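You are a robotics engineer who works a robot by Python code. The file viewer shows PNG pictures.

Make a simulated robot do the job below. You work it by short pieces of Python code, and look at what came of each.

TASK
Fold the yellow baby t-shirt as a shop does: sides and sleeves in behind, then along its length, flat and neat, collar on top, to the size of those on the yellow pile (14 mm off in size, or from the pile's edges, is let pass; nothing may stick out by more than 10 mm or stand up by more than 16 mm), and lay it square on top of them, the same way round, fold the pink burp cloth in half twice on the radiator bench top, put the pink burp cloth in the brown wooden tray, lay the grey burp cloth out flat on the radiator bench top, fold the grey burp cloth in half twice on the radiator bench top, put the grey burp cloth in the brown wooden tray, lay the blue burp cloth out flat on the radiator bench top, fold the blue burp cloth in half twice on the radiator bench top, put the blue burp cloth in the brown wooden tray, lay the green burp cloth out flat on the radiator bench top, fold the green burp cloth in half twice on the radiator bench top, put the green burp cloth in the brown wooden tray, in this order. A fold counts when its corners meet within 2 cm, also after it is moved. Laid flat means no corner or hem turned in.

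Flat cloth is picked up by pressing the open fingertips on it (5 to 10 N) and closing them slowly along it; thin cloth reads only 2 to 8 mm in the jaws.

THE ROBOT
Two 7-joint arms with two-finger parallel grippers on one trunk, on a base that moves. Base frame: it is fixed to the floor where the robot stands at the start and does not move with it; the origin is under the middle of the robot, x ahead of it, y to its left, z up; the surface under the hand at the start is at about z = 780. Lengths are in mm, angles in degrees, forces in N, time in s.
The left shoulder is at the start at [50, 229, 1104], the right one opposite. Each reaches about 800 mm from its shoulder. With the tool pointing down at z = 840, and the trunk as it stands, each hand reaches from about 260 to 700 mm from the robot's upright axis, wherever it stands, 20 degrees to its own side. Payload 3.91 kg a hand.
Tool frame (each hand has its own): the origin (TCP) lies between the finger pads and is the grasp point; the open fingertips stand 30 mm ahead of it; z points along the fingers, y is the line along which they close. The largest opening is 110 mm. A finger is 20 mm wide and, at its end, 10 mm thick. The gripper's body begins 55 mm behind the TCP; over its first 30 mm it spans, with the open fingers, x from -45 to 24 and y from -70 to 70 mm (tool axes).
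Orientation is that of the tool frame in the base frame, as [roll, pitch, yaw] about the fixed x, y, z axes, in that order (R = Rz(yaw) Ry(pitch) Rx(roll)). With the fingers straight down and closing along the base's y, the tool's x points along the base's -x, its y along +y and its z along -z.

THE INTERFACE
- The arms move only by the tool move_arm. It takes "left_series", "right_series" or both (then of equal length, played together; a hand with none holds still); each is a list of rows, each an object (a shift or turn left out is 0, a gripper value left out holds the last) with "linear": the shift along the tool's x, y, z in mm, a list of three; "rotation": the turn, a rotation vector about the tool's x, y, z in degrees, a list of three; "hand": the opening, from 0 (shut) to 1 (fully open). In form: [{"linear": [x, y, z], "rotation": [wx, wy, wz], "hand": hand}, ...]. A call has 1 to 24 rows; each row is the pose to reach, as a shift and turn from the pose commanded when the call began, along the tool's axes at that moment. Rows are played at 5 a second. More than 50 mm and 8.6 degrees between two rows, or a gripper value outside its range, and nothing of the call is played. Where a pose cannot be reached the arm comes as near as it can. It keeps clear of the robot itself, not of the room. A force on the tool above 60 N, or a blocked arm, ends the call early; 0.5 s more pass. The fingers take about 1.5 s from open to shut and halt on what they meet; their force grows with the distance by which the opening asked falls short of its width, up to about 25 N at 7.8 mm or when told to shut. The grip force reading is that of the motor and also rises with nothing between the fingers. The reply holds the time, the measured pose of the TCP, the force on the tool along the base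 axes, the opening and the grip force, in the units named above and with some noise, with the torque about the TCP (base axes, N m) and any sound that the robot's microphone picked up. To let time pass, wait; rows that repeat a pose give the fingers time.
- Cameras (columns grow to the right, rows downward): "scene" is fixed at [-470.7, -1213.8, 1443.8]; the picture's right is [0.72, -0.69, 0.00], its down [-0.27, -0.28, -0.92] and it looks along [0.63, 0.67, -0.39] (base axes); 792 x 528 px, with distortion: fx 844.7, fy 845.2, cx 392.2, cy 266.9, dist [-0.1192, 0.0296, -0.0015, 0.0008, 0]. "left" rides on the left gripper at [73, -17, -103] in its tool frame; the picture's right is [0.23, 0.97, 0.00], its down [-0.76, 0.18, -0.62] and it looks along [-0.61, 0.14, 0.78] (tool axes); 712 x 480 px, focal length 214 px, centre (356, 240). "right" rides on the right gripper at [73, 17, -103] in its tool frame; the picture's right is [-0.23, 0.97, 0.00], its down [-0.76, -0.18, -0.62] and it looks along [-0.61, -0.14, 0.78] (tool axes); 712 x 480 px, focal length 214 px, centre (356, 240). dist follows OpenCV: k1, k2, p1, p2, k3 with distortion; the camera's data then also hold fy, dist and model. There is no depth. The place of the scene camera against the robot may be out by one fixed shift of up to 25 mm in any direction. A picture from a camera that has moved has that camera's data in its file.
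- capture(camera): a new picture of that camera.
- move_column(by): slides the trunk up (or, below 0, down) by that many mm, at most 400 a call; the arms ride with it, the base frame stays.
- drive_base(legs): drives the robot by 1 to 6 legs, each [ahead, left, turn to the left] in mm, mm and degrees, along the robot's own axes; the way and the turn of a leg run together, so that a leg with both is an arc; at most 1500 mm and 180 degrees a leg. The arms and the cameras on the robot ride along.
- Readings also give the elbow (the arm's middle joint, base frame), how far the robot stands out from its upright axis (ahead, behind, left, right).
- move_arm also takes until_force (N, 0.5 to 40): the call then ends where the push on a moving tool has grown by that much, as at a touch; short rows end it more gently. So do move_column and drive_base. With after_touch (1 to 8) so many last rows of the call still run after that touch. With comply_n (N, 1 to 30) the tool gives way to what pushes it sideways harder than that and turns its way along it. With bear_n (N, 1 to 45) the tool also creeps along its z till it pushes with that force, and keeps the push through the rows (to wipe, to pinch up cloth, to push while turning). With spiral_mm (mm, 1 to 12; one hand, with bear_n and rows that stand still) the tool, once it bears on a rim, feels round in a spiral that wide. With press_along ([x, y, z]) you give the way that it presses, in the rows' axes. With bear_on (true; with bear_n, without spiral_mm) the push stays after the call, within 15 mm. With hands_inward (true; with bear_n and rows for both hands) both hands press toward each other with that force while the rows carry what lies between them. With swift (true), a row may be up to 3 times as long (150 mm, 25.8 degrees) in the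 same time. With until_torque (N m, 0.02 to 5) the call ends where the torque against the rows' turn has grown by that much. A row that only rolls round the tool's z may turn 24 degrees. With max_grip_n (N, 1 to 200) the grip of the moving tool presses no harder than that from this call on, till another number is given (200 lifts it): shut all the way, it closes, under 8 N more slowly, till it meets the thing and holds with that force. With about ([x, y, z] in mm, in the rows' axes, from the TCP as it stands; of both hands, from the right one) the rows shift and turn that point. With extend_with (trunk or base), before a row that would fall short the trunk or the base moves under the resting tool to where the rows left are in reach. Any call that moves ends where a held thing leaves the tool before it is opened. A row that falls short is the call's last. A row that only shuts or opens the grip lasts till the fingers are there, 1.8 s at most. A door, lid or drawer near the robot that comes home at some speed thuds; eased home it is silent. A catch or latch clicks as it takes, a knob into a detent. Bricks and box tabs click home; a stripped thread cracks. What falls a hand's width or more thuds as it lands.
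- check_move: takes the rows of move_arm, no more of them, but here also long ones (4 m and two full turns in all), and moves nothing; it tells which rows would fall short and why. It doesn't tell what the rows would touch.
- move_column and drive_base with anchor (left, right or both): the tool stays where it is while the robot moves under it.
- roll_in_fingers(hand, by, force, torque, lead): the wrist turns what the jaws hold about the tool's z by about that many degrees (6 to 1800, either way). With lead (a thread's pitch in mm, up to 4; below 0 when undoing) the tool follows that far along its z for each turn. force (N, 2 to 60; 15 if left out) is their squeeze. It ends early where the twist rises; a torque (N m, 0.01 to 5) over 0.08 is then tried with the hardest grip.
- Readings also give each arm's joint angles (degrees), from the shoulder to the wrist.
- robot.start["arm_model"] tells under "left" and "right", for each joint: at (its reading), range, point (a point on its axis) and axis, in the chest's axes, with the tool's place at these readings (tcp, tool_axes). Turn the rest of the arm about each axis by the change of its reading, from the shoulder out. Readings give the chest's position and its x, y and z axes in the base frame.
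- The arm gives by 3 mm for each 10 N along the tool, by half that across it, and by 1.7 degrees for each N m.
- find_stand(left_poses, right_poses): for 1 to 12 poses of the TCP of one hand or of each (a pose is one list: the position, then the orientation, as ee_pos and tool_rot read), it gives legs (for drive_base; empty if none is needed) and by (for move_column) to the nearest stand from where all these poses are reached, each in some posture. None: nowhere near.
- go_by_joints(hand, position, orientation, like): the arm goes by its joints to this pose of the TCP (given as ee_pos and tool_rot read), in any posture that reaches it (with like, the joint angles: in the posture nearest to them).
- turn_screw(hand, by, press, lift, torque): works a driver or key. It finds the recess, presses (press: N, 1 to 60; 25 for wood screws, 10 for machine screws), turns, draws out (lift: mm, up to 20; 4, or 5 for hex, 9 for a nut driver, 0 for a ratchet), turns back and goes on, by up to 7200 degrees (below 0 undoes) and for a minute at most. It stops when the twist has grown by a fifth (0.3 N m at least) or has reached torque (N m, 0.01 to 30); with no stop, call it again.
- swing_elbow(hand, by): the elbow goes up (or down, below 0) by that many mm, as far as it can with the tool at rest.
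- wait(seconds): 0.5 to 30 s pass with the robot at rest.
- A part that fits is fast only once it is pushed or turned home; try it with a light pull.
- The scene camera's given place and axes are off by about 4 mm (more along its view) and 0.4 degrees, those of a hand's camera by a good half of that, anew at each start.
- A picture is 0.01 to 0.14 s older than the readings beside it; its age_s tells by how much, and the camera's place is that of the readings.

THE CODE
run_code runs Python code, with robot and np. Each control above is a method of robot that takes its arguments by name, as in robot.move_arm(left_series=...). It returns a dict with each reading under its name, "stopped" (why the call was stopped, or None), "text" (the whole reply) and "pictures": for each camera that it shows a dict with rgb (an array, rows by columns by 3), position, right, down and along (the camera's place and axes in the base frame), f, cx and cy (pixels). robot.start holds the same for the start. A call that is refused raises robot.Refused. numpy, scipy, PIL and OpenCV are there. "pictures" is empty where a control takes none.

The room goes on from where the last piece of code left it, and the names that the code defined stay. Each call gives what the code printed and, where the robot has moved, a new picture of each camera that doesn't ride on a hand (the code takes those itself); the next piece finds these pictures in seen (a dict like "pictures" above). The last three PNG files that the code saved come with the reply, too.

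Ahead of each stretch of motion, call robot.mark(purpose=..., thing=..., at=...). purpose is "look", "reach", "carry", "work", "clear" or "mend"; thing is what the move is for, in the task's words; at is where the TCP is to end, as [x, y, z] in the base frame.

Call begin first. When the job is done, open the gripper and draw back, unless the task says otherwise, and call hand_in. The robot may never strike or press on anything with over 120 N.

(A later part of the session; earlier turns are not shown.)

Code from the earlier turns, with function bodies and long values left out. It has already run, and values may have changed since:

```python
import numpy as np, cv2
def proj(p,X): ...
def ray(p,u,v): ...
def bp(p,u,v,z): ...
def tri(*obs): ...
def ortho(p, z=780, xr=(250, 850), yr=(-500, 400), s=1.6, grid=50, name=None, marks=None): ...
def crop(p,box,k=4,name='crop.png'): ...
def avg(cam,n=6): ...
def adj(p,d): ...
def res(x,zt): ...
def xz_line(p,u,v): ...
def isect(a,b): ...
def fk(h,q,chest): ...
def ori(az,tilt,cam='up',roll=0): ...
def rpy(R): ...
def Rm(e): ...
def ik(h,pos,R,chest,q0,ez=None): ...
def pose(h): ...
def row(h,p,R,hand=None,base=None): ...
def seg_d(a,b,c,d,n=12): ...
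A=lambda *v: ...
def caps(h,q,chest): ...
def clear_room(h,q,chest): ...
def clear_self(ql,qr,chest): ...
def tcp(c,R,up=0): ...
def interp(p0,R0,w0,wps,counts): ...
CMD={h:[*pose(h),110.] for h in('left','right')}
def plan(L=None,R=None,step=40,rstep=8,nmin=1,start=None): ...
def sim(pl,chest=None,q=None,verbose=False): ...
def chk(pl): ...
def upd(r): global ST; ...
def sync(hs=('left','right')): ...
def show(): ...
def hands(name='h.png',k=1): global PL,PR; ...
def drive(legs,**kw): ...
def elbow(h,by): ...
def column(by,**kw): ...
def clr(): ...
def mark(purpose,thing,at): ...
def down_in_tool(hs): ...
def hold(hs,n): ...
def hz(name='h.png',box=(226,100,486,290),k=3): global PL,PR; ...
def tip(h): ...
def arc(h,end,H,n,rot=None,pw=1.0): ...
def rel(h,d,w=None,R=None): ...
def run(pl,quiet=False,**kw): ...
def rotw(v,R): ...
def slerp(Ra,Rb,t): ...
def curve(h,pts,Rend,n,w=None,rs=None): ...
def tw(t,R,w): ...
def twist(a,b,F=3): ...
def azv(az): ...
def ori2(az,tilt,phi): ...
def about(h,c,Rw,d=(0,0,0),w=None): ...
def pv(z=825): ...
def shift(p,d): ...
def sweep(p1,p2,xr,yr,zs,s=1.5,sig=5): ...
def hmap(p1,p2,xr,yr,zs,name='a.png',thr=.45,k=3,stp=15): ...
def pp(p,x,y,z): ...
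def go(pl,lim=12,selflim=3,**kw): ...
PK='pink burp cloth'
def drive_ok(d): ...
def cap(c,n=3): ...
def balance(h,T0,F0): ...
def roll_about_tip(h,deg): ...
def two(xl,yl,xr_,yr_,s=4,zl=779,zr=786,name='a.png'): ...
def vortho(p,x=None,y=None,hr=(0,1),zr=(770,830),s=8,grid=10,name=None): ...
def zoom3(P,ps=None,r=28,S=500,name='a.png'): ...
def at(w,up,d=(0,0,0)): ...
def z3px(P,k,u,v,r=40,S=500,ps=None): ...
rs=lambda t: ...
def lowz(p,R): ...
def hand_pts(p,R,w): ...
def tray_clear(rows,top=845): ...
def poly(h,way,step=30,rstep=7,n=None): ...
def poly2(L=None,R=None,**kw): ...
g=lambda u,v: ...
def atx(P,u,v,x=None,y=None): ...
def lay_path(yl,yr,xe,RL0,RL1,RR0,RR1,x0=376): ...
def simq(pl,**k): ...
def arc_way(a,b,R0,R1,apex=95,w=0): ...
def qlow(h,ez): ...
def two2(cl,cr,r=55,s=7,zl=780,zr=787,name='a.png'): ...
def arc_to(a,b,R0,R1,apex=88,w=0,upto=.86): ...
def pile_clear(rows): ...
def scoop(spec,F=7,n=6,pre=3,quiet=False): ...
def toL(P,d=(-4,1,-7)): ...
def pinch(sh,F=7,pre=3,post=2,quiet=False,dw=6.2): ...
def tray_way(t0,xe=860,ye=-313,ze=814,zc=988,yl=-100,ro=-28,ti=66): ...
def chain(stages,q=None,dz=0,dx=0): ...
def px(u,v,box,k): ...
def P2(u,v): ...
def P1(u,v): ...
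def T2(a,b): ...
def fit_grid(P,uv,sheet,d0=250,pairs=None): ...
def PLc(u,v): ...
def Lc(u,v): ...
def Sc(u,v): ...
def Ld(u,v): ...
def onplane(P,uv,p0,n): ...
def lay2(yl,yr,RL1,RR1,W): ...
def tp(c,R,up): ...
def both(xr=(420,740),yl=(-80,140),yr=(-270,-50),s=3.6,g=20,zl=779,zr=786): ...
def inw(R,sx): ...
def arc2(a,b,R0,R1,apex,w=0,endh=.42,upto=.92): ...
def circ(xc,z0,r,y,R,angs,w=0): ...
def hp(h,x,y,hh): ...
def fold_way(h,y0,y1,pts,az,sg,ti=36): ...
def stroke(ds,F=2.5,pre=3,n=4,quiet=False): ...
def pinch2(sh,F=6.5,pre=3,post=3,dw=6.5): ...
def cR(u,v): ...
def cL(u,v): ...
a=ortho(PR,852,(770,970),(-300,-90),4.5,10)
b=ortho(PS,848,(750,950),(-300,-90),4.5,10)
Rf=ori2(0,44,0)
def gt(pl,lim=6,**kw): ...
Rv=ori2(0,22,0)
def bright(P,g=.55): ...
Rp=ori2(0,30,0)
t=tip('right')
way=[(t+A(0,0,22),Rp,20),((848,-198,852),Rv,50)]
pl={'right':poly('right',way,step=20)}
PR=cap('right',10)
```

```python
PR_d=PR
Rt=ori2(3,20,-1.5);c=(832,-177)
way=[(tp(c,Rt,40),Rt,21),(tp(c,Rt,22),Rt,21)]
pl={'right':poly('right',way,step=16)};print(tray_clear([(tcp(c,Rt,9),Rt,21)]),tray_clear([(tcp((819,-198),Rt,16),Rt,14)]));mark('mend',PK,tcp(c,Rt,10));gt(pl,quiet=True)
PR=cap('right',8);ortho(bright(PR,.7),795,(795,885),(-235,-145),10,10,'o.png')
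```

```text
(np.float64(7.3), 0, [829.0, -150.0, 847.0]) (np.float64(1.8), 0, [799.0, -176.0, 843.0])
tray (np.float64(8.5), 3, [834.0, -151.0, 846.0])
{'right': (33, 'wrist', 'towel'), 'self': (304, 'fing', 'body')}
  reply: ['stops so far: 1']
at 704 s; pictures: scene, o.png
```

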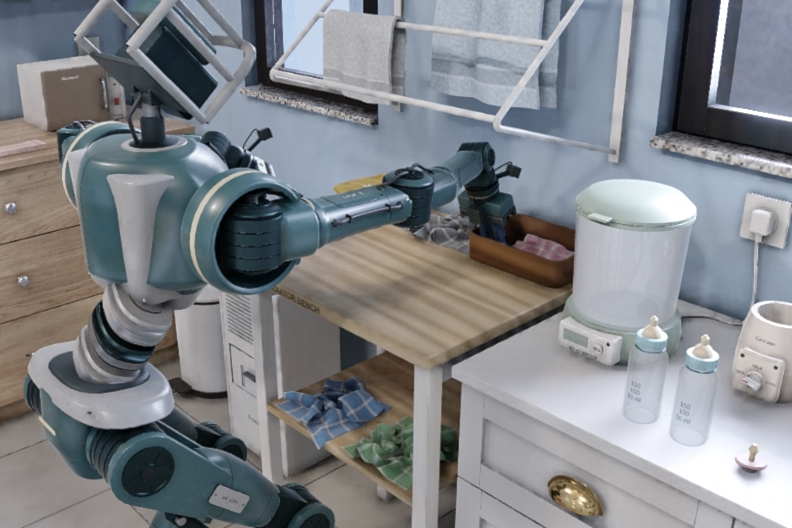

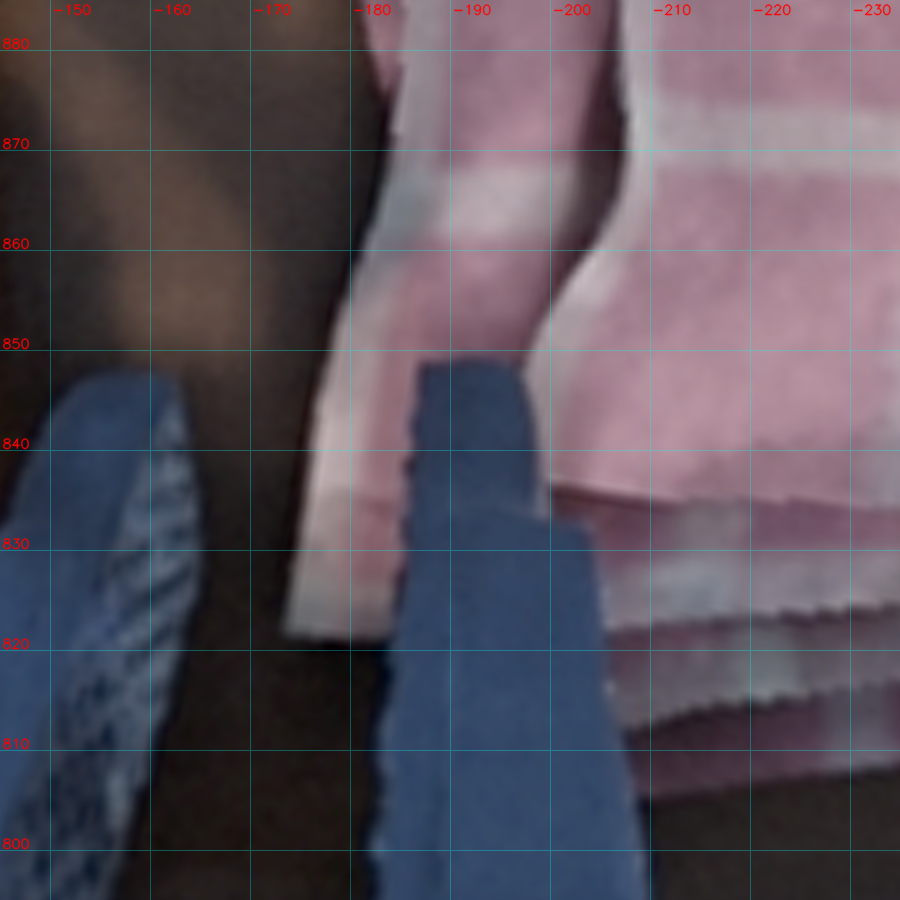

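```python
c=(833,-179)
pl={'right':poly('right',[(tp(c,Rt,15),Rt,21)],step=8)};gt(pl,quiet=True)
pinch2({'right':A(0,-8.5,0)},F=3.5,dw=8)
Rn=ori2(3,15,0);t=tip('right')
way=[(t+A(-2,-2,20),Rt,0),(t+A(-7,-10,28),Rn,0),(t+A(-11,-12,10),Rn,0)]
pl={'right':poly('right',way,step=10)};gt(pl,lim=3,quiet=True)
PR=cap('right',8);ortho(bright(PR,.7),796,(780,960),(-370,-145),5.5,10,'o.png');show()
```

```text
tray (np.float64(10.0), 0, [833.0, -153.0, 844.0])
{'right': (67, 'wrist', 'towel'), 'self': (306, 'fing', 'body')}
  reply: ['stops so far: 1']
  reply: ['stops so far: 1']
right contact z 792.8 w 
t 707.2 stopped None base [118.0, -44.8, 0.3] chest [117.7, -42.8, 1024.1]
  left [569.6, 177.4, 887.4] [-179.7, -54.7, -30.7] F [-0.1, -0.2, -0.2] w 30.0 g 0.0 elb [243.1, 486.1, 998.0] q [66, 78, -71, 133, -125, 42, 37] err [-0.3  0.1  0.2]
  right [830.2, -186.4, 823.7] [178.2, -20.0, 3.7] F [0.2, 1.0, 3.5] w 1.5 g 24.7 elb [479.0, -274.8, 1007.9] q [87, 4, -84, 26, -104, 71, 19] err [0. 0. 0.]
tray (np.float64(10.6), 5, [807.0, -186.0, 846.0])
{'right': (36, 'wrist', 'towel'), 'self': (301, 'body', 'elbow')}
  reply: ['stops so far: 1']
t 709.5 stopped None base [118.0, -44.8, 0.3] chest [118.0, -43.0, 1024.1]
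  left [569.9, 177.2, 887.3] [-179.7, -54.7, -30.7] F [0.0, -0.3, -0.1] w 30.0 g 0.1 elb [243.1, 486.1, 998.0] q [66, 78, -71, 133, -125, 42, 37] err [ 0.  -0.1  0.1]
  right [822.0, -201.5, 832.5] [179.8, -15.1, 3.1] F [0.4, -0.2, -0.1] w 1.5 g 24.7 elb [478.8, -268.1, 1015.9] q [88, 3, -83, 20, -101, 76, 14] err [0. 0. 0.]
at 709 s; pictures: scene, o.png
```

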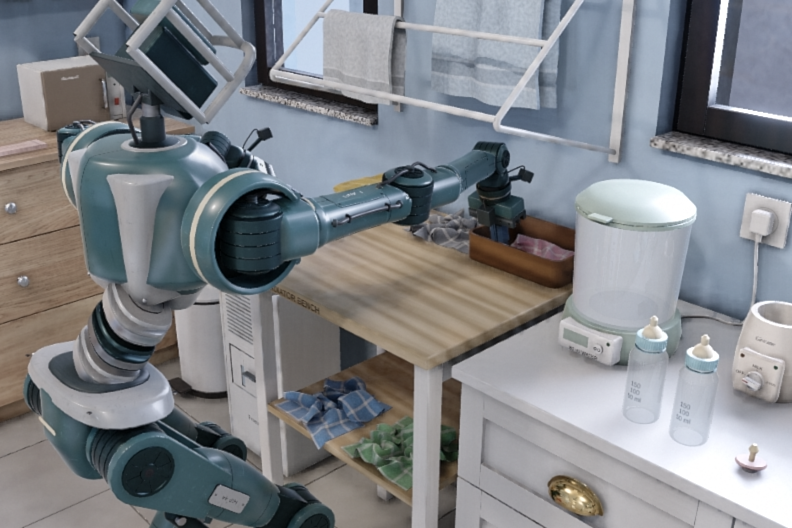

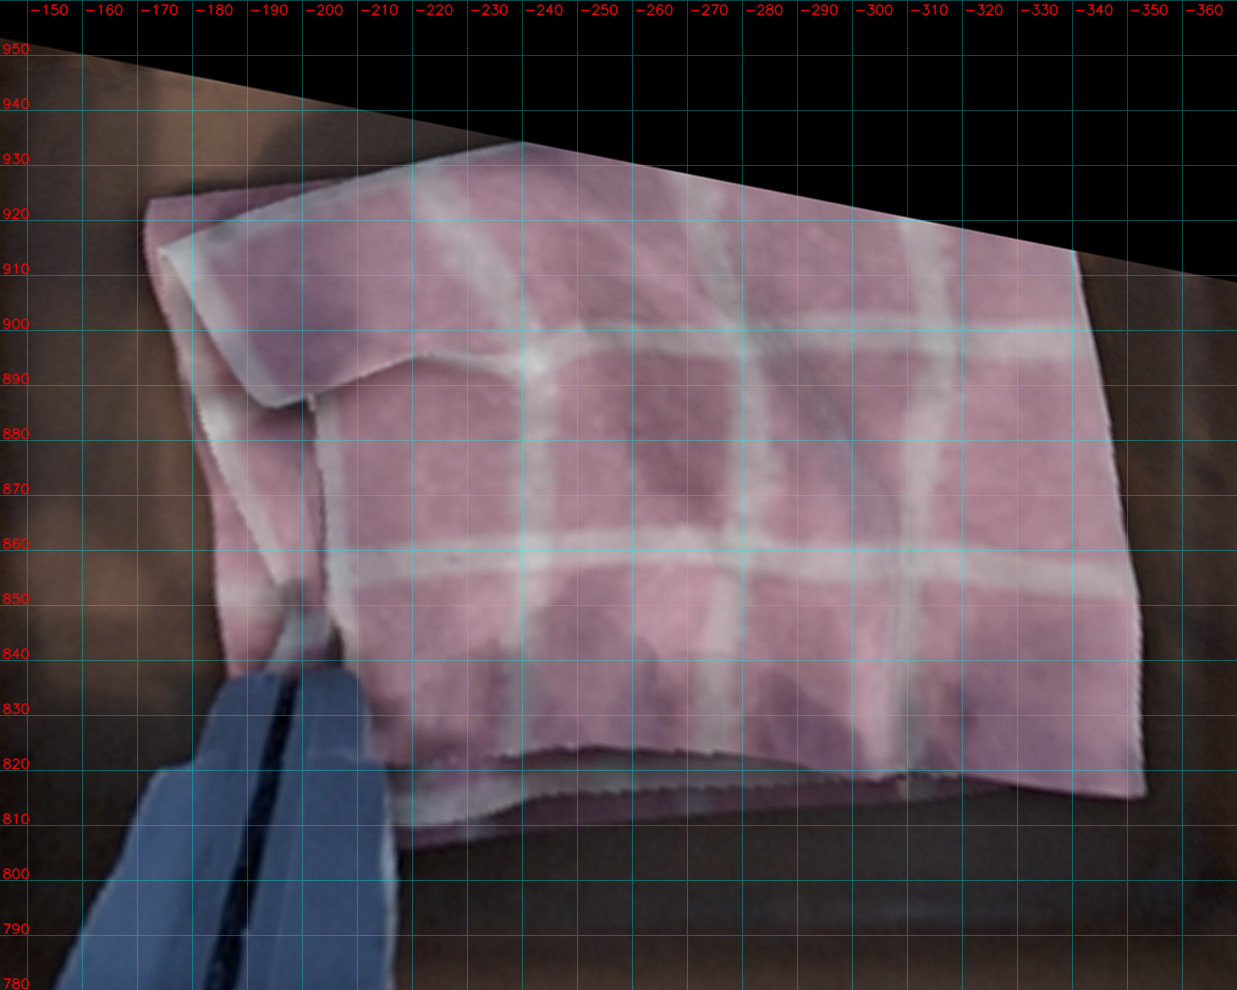

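```python
show()
PR=cap('right',1) if False else robot.capture(camera='right')['pictures']['right']
from PIL import Image
Image.fromarray(PR['rgb']).resize((1424,960)).save('r.png')
```

```text
t 709.5 stopped None base [118.0, -44.8, 0.3] chest [118.0, -43.0, 1024.1]
  left [569.9, 177.2, 887.3] [-179.7, -54.7, -30.7] F [0.0, -0.3, -0.1] w 30.0 g 0.1 elb [243.1, 486.1, 998.0] q [66, 78, -71, 133, -125, 42, 37] err [ 0.  -0.1  0.1]
  right [822.0, -201.5, 832.5] [179.8, -15.1, 3.1] F [0.4, -0.2, -0.1] w 1.5 g 24.7 elb [478.8, -268.1, 1015.9] q [88, 3, -83, 20, -101, 76, 14] err [0. 0. 0.]
at 709 s; pictures: r.png
```

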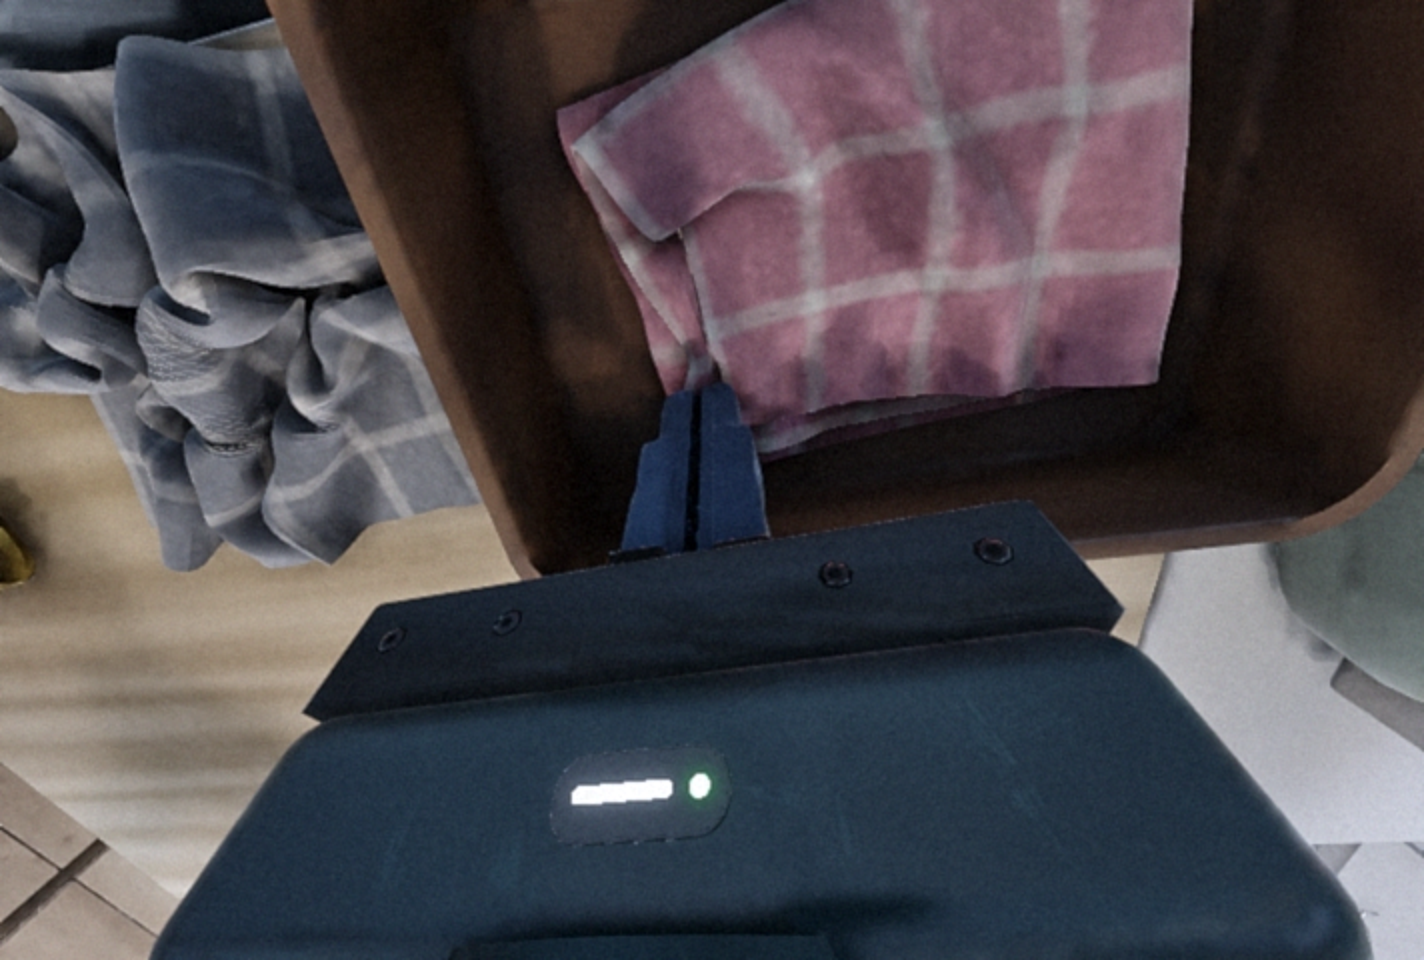

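```python
p,R,w=CMD['right'];t=tip('right');print(t)
Rv=ori2(0,22,0)
mark('clear',PK,A(848,-198,852)-30*Rv[:,2])
pl={'right':[(p+A(0,0,1),R,13)]}
run(pl,quiet=True)
pl={'right':poly('right',[(t+A(0,0,22),R,14),(A(848,-198,852),Rv,50)],step=20)}
gt(pl,lim=3)
PR=cap('right',4)
Image.fromarray(bright(PR,.7)['rgb']).resize((1424,960),Image.BICUBIC).save('r.png')
ortho(bright(PR,.7),796,(780,960),(-370,-145),5.5,10,'o.png');
```

```text
[ 829.80931471 -201.18193564  803.53599753]
  reply: ['stops so far: 1']
tray (np.float64(14.7), 0, [811.0, -182.0, 848.0])
{'right': (25, 'wrist', 'towel'), 'self': (328, 'fing', 'body')}
  reply: ['stops so far: 1']
t 711.4 stopped None base [118.0, -44.8, 0.3] chest [118.0, -42.9, 1024.1]
  left [569.9, 177.4, 887.3] [-179.7, -54.7, -30.7] F [0.0, -0.3, -0.3] w 30.0 g 0.1 elb [243.1, 486.1, 998.0] q [66, 78, -71, 133, -125, 42, 37] err [0.  0.1 0.1]
  right [836.8, -197.4, 879.7] [180.0, -21.9, -0.3] F [0.2, -0.5, -0.3] w 50.5 g 0.1 elb [479.0, -283.2, 1035.0] q [92, 6, -83, 26, -103, 74, 21] err [ 0.   0.6 -0.1]
[(102, 'cam', 'lstrut'), (25, 'wrist', 'towel')] (333, 'fing', 'body')
at 711 s; pictures: scene, r.png, o.png
```

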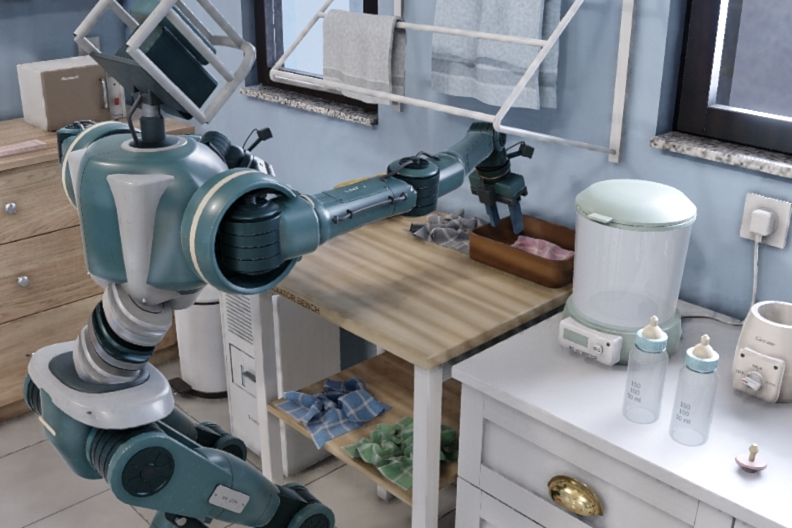

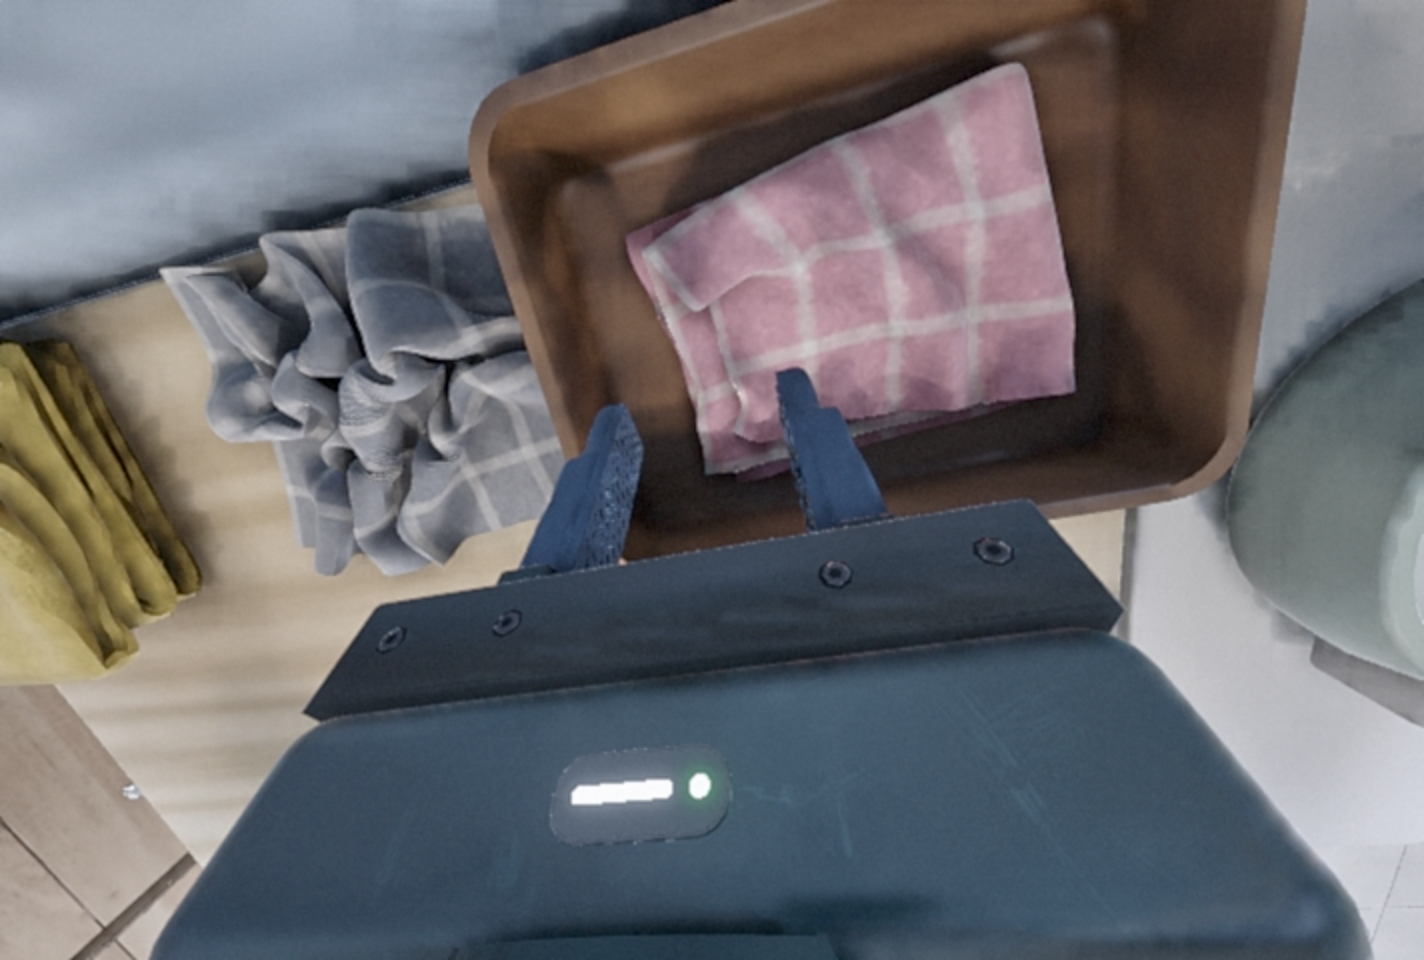

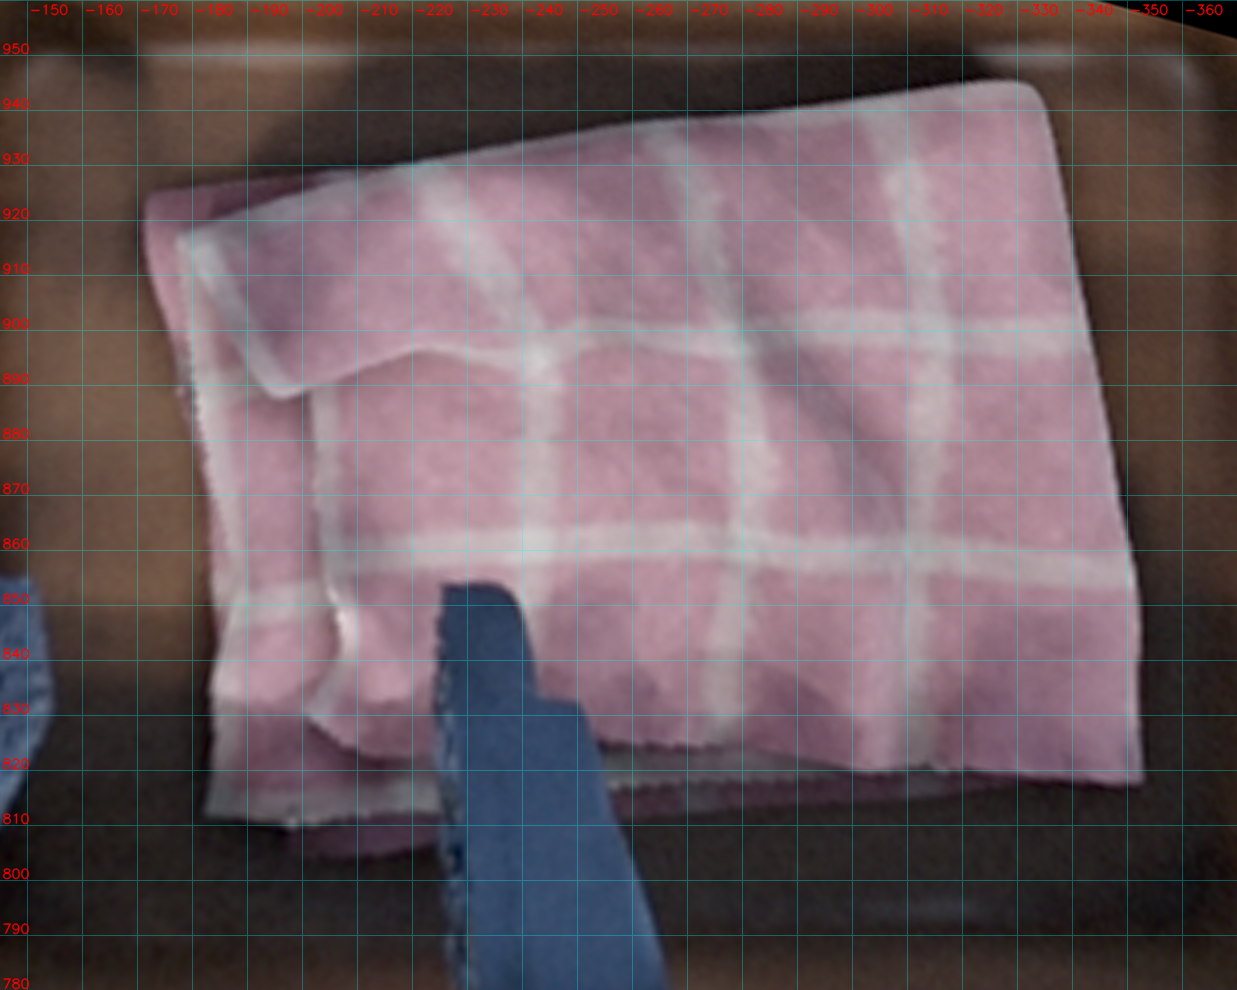

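```python
PR0=PR
Rp=ori2(3,15,0)
T=A(838,-208,822)
mark('mend',PK,T-30*Rp[:,2])
pl={'right':poly('right',[(T,Rp,26)],step=20)}
gt(pl,lim=3)
PR=cap('right',4)
a=ortho(bright(PR0,.7),798,(795,925),(-250,-165),7,10)
b=ortho(bright(PR,.7),798,(795,925),(-250,-165),7,10)
Image.fromarray(np.hstack([a,b])).save('o.png')
print(PR0['position'],PR['position'])
crop(bright(PR,.7),(270,40,430,260),5,'r.png')
```

```text
tray (np.float64(22.5), 1, [818.0, -183.0, 853.0])
sim 2 rows {'right': (29, 'wrist', 'towel', 0), 'righterr': np.float64(4.1), 'self': (321, 'body', 'elbow', 1)}
check: right hand would fall short: row 2 (row 2: joint 4 at its end (1 is at the shoulder); short by 7.0 mm and 2.0 degrees; no clear posture reaches the last pose from here; it does with the base 100.0 mm ahead and 0.0 to the left; it does with the tool turned by [22.0, -20.0, 5.0] degrees about the base axes; with extend_with the robot looks for a place from which the rows are in reach)

Traceback (most recent call last):
  File "code310", line 6, in <module>
    gt(pl,lim=3)
    ~~^^^^^^^^^^
  File "code303", line 4, in gt
    return go(pl,**kw)
  File "code57", line 8, in go
    if bad: print(t);raise RuntimeError('not run: %s'%bad)
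                     ^^^^^^^^^^^^^^^^^^^^^^^^^^^^^^^^^^^^^
RuntimeError: not run: ['reach']
at 711 s; pictures: scene
```

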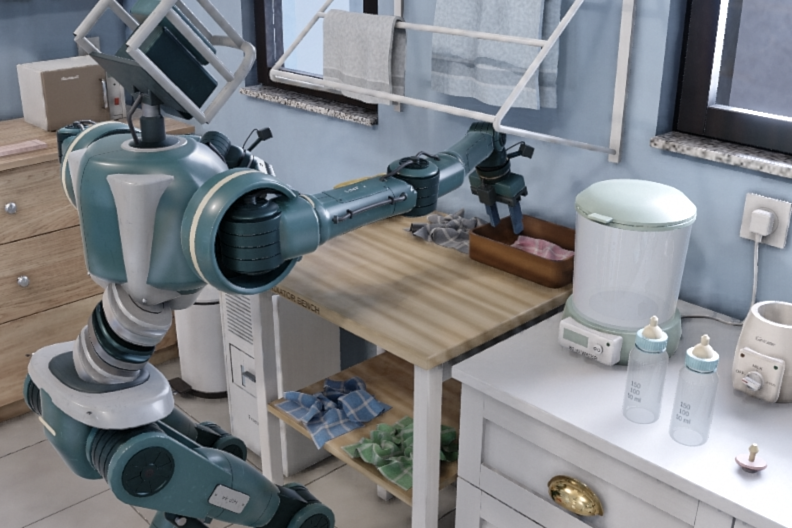

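```python
Rp=ori2(3,19,0)
T=A(838,-208,820)
mark('mend',PK,T-30*Rp[:,2])
pl={'right':poly('right',[(T,Rp,26)],step=20)}
gt(pl,lim=3)
PR=cap('right',4)
a=ortho(bright(PR0,.7),798,(795,925),(-250,-165),7,10)
b=ortho(bright(PR,.7),798,(795,925),(-250,-165),7,10)
Image.fromarray(np.hstack([a,b])).save('o.png')
print(PR0['position'],PR['position'])
crop(bright(PR,.7),(270,40,430,260),5,'r.png')
```

```text
tray (np.float64(19.4), 1, [816.0, -183.0, 850.0])
{'right': (36, 'wrist', 'towel'), 'self': (333, 'fing', 'body')}
  reply: ['stops so far: 1']
t 712.3 stopped None base [118.0, -44.8, 0.3] chest [117.9, -43.0, 1024.2]
  left [569.8, 177.2, 887.4] [-179.7, -54.7, -30.7] F [-0.1, -0.2, -0.2] w 30.0 g 0.0 elb [243.1, 486.1, 998.0] q [66, 78, -71, 133, -125, 42, 37] err [-0.1 -0.1  0.2]
  right [828.0, -207.7, 848.3] [-180.0, -19.0, 2.8] F [0.3, -0.2, -0.4] w 25.5 g 0.1 elb [478.0, -296.0, 1018.9] q [89, 8, -83, 29, -102, 74, 18] err [-0.2  0.8 -0.1]
[(102, 'cam', 'lstrut'), (47, 'wrist', 'towel')] (335, 'fing', 'body')
[ 866.09828 -216.82356 1002.55472] [ 864.23408 -225.25268  969.08496]
at 712 s; pictures: scene, o.png, r.png
```

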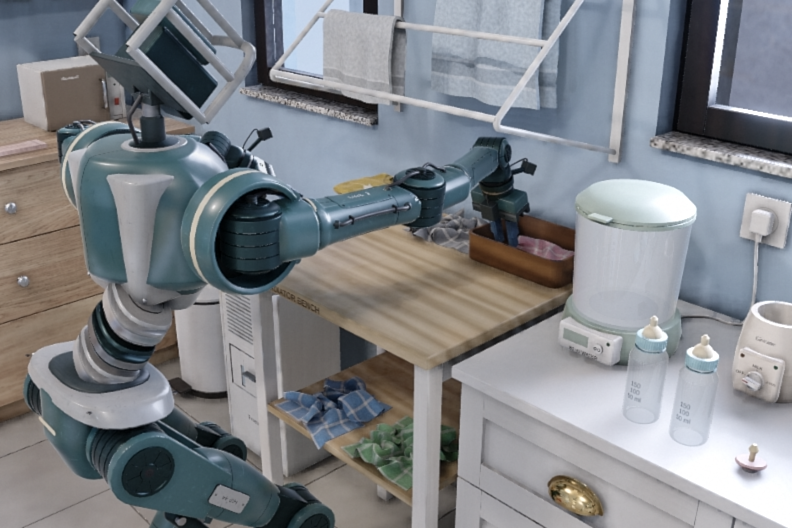

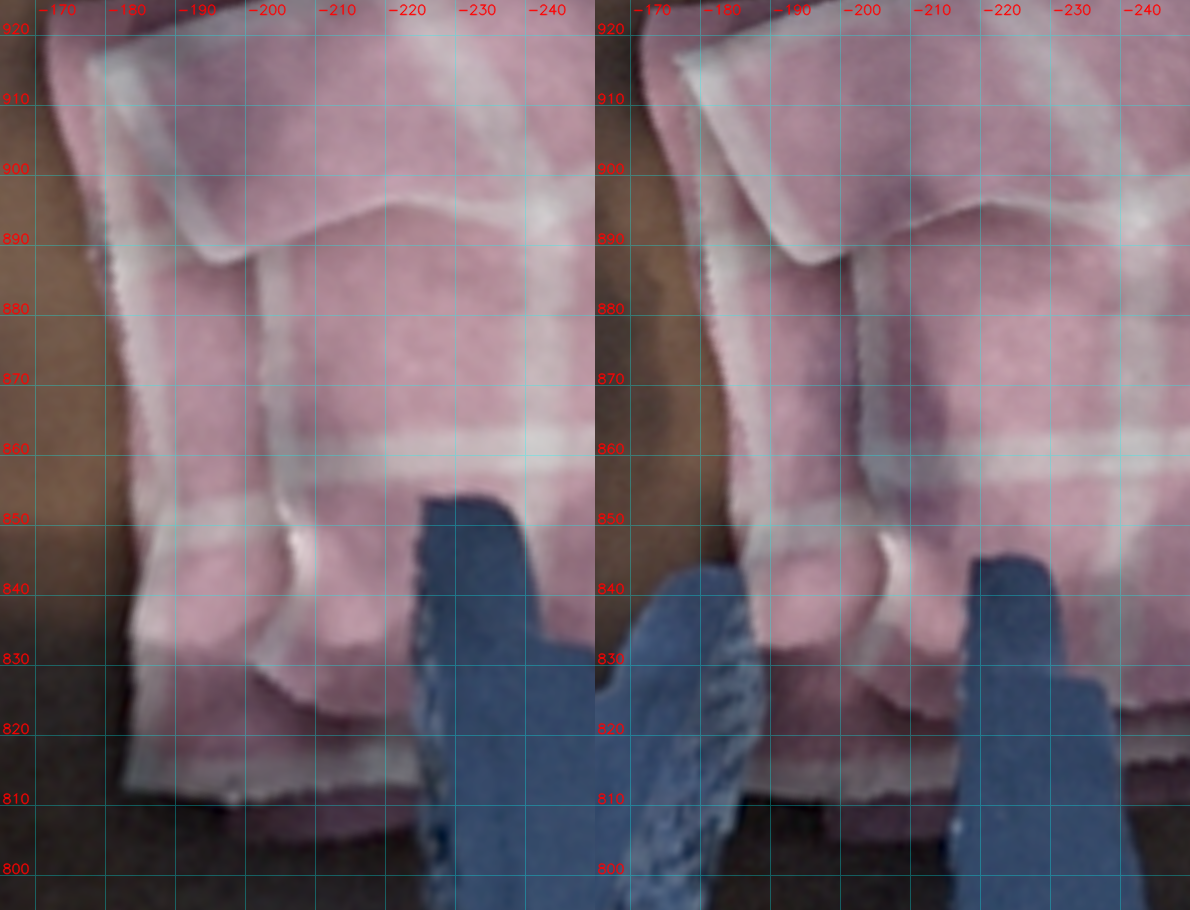

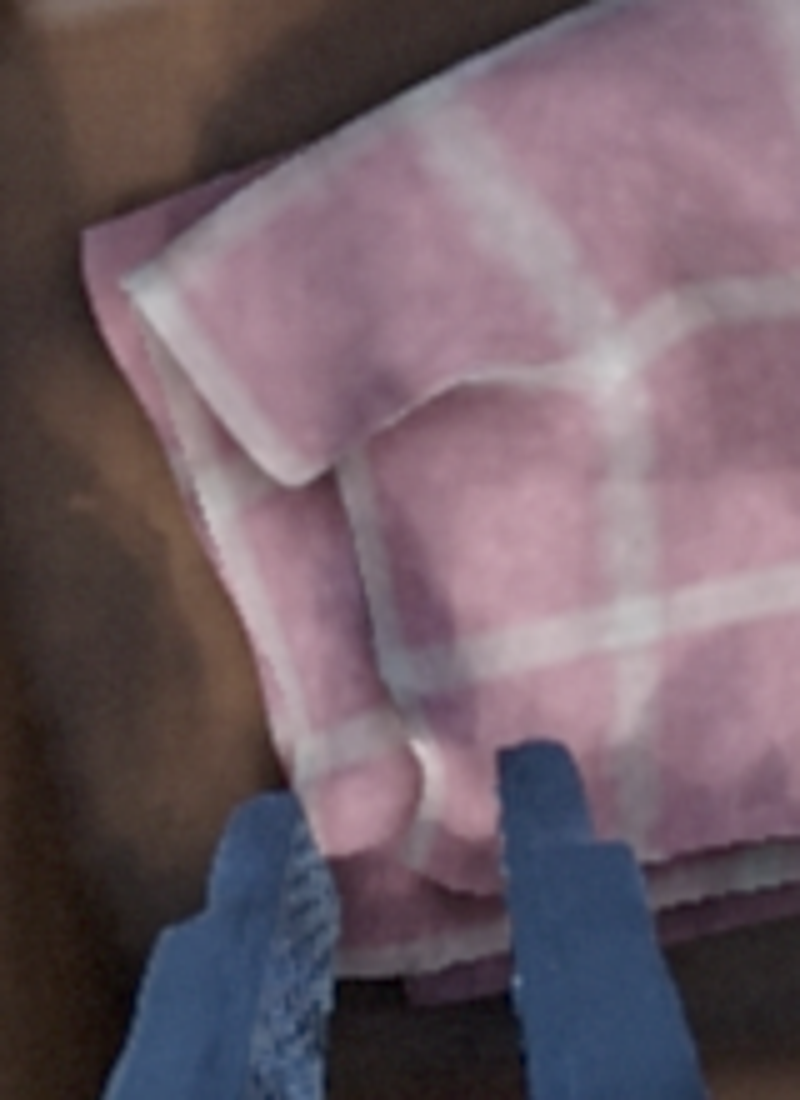

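```python
Rp=ori2(3,18,2)
T=A(837,-207.5,803.5)
mark('mend',PK,T-30*Rp[:,2])
pl={'right':poly('right',[(T+A(0,0,7),Rp,19),(T,Rp,19)],step=12)}
gt(pl,lim=3)
print(tip('right'))
PR=cap('right',3)
crop(bright(PR,.7),(270,40,430,260),5,'r.png')
```

```text
tray (np.float64(14.4), 1, [811.0, -186.0, 849.0])
{'right': (52, 'wrist', 'towel'), 'self': (336, 'fing', 'body')}
  reply: ['stops so far: 1']
t 713.2 stopped None base [118.0, -44.8, 0.3] chest [118.0, -42.9, 1024.2]
  left [569.9, 177.3, 887.3] [-179.7, -54.7, -30.7] F [0.0, -0.1, -0.3] w 30.0 g 0.1 elb [243.1, 486.1, 998.0] q [66, 78, -71, 133, -125, 42, 37] err [0.  0.  0.1]
  right [827.8, -208.4, 832.2] [-178.1, -17.9, 2.3] F [0.3, -0.4, -0.2] w 19.5 g 0.0 elb [478.0, -291.2, 1011.9] q [87, 7, -82, 25, -101, 73, 16] err [0.  0.6 0.2]
[(102, 'cam', 'lstrut'), (59, 'wrist', 'towel')] (337, 'fing', 'body')
[ 837.  -207.5  803.5]
at 713 s; pictures: scene, r.png
```

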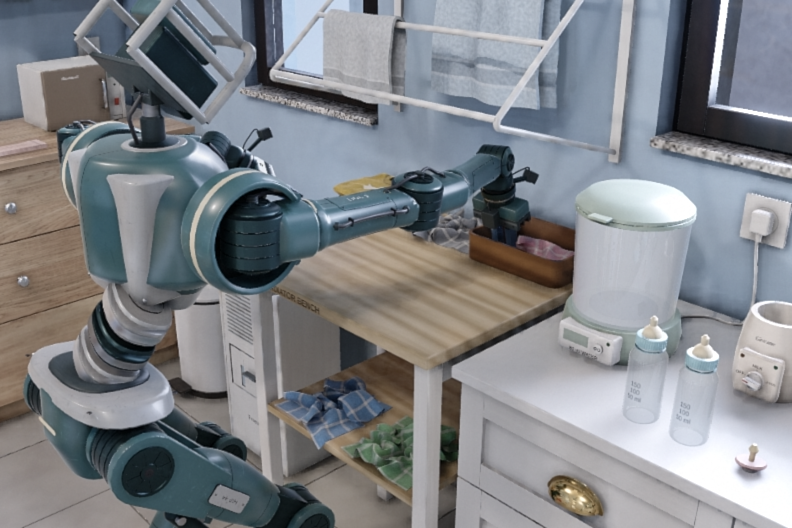

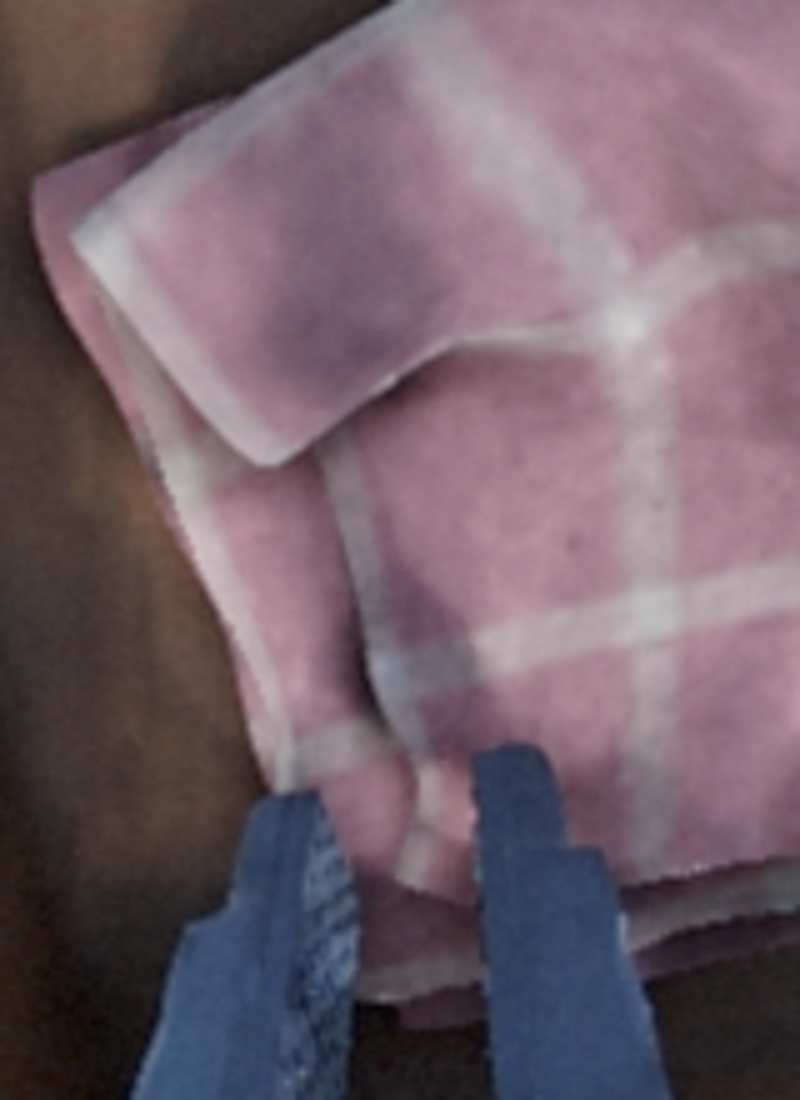

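```python
pinch2({'right':A(0,4,0)},F=3.5,pre=3,post=2)
PR=cap('right',3)
crop(bright(PR,.7),(270,40,430,260),5,'r.png')
ortho(bright(PR,.7),797,(780,960),(-370,-145),5.5,10,'o.png');print(tip('right'))
```

```text
reply: ['stops so far: 1']
right contact z 794.0 w 
t 714.9 stopped None base [118.0, -44.8, 0.3] chest [117.7, -42.9, 1024.2]
  left [569.6, 177.2, 887.4] [-179.7, -54.7, -30.7] F [0.1, -0.3, -0.3] w 30.0 g 0.1 elb [243.1, 486.1, 998.0] q [66, 78, -71, 133, -125, 42, 37] err [-0.3 -0.1  0.2]
  right [827.9, -204.5, 825.0] [-178.2, -18.1, 2.3] F [0.1, -1.5, 3.2] w 2.0 g 2.5 elb [478.0, -287.0, 1007.9] q [87, 6, -82, 25, -101, 72, 16] err [0. 0. 0.]
[ 837.17037202 -203.18458087  796.49859872]
at 715 s; pictures: scene, r.png, o.png
```

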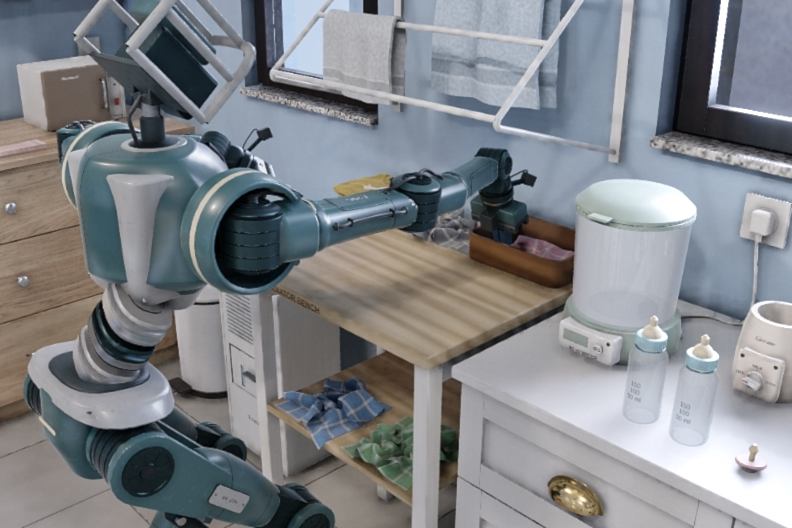

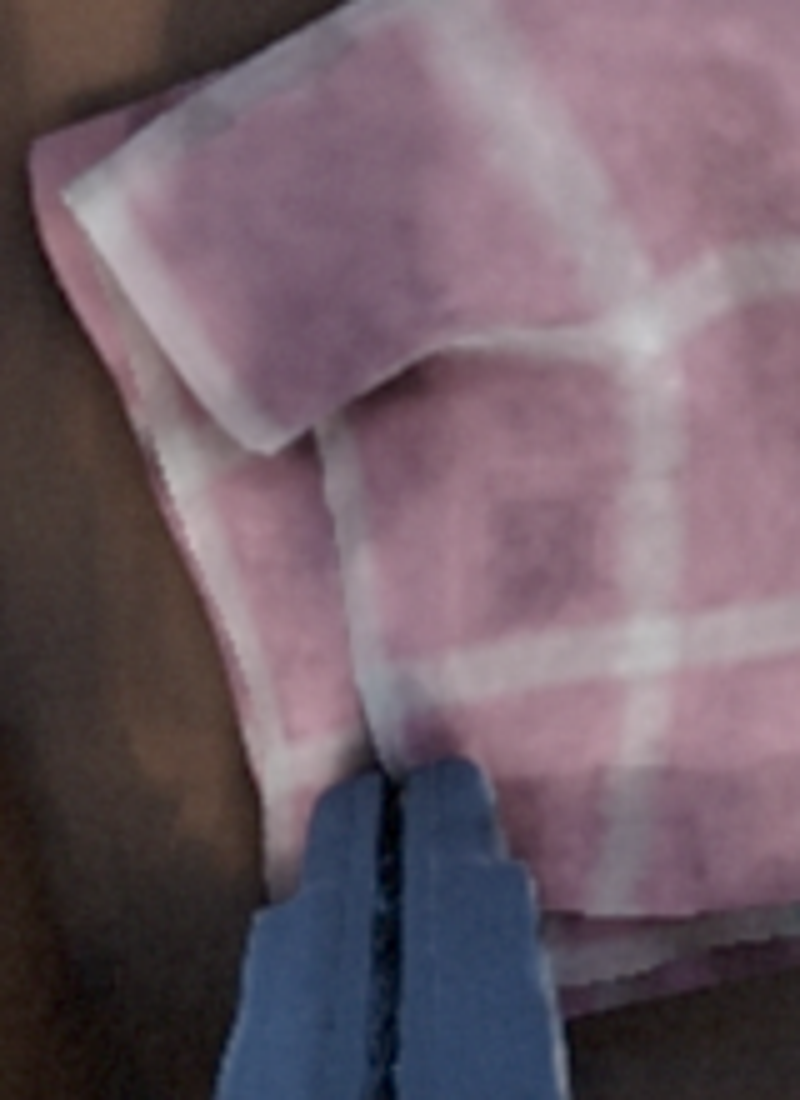

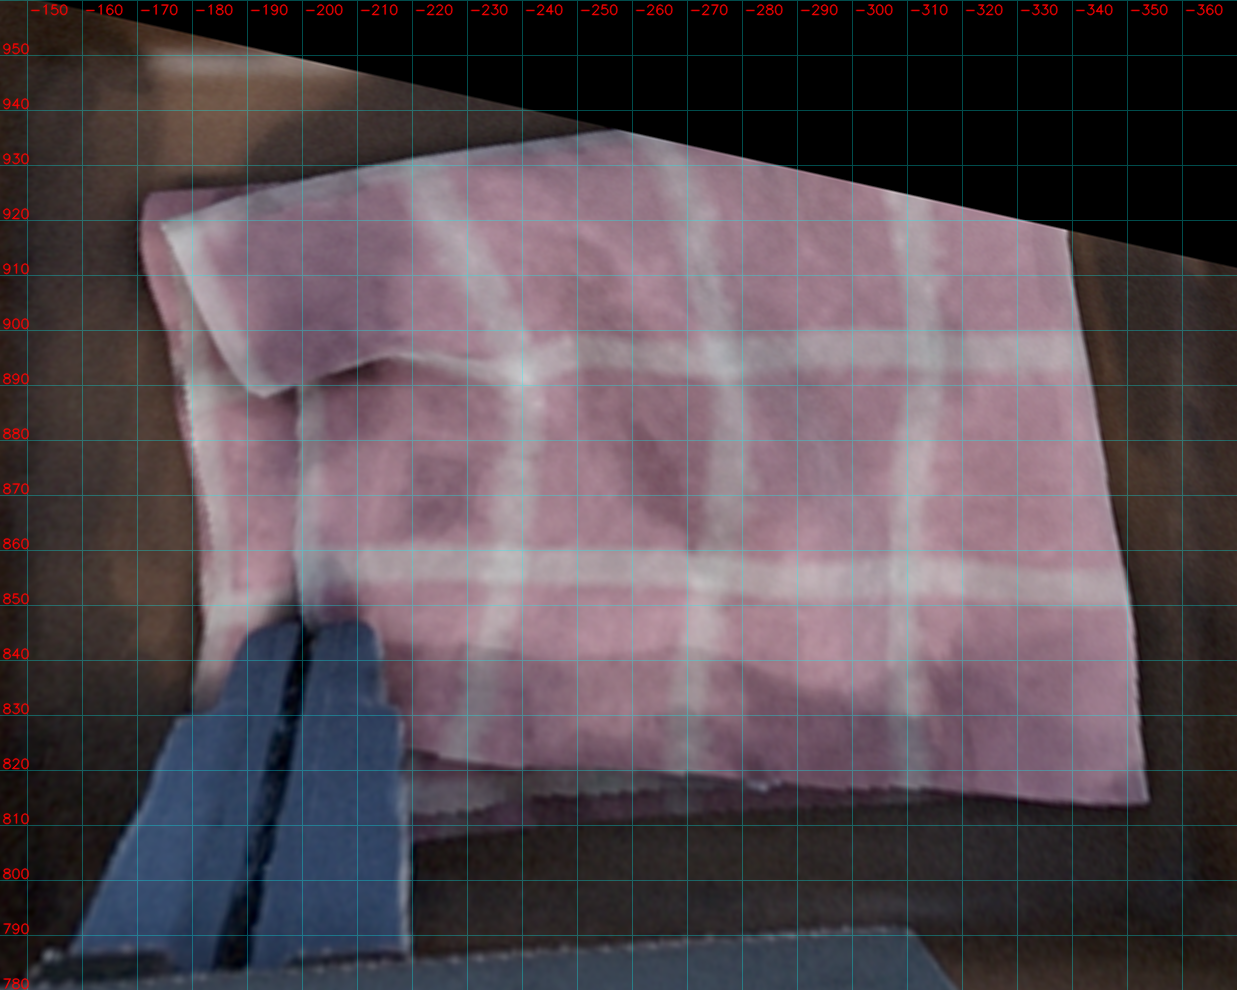

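```python
t=tip('right')
Rq=ori2(3,14,1)
T=A(825,-202,803)
mark('mend',PK,T-30*Rq[:,2])
pl={'right':poly('right',[(t+A(-1,0,8),ori2(3,17,2),0),(t+A(-7,0.5,10),ori2(3,15,1),0),(T,Rq,0)],step=7)}
gt(pl,lim=3)
PR=cap('right',3)
crop(bright(PR,.7),(270,40,430,260),5,'r.png')
ortho(bright(PR,.7),797,(780,960),(-370,-145),5.5,10,'o.png');print(tip('right'))
```

```text
tray (np.float64(6.7), 2, [804.0, -190.0, 844.0])
{'right': (52, 'wrist', 'towel'), 'self': (327, 'fing', 'body')}
  reply: ['stops so far: 1']
t 715.8 stopped None base [118.0, -44.8, 0.3] chest [118.0, -43.3, 1024.1]
  left [569.9, 176.9, 887.5] [-179.7, -54.7, -30.7] F [-0.2, -0.6, 0.0] w 30.0 g 0.1 elb [243.1, 486.1, 998.0] q [66, 78, -71, 133, -125, 42, 37] err [ 0.  -0.4  0.3]
  right [818.1, -203.2, 829.7] [-178.8, -13.9, 2.7] F [0.5, -0.4, -0.4] w 2.0 g 2.5 elb [478.9, -274.0, 1013.9] q [88, 4, -82, 20, -100, 77, 14] err [ 0.3 -0.3 -2.4]
[(101, 'cam', 'lstrut'), (56, 'wrist', 'towel')] (328, 'fing', 'body')
[ 825. -202.  803.]
at 716 s; pictures: scene, r.png, o.png
```

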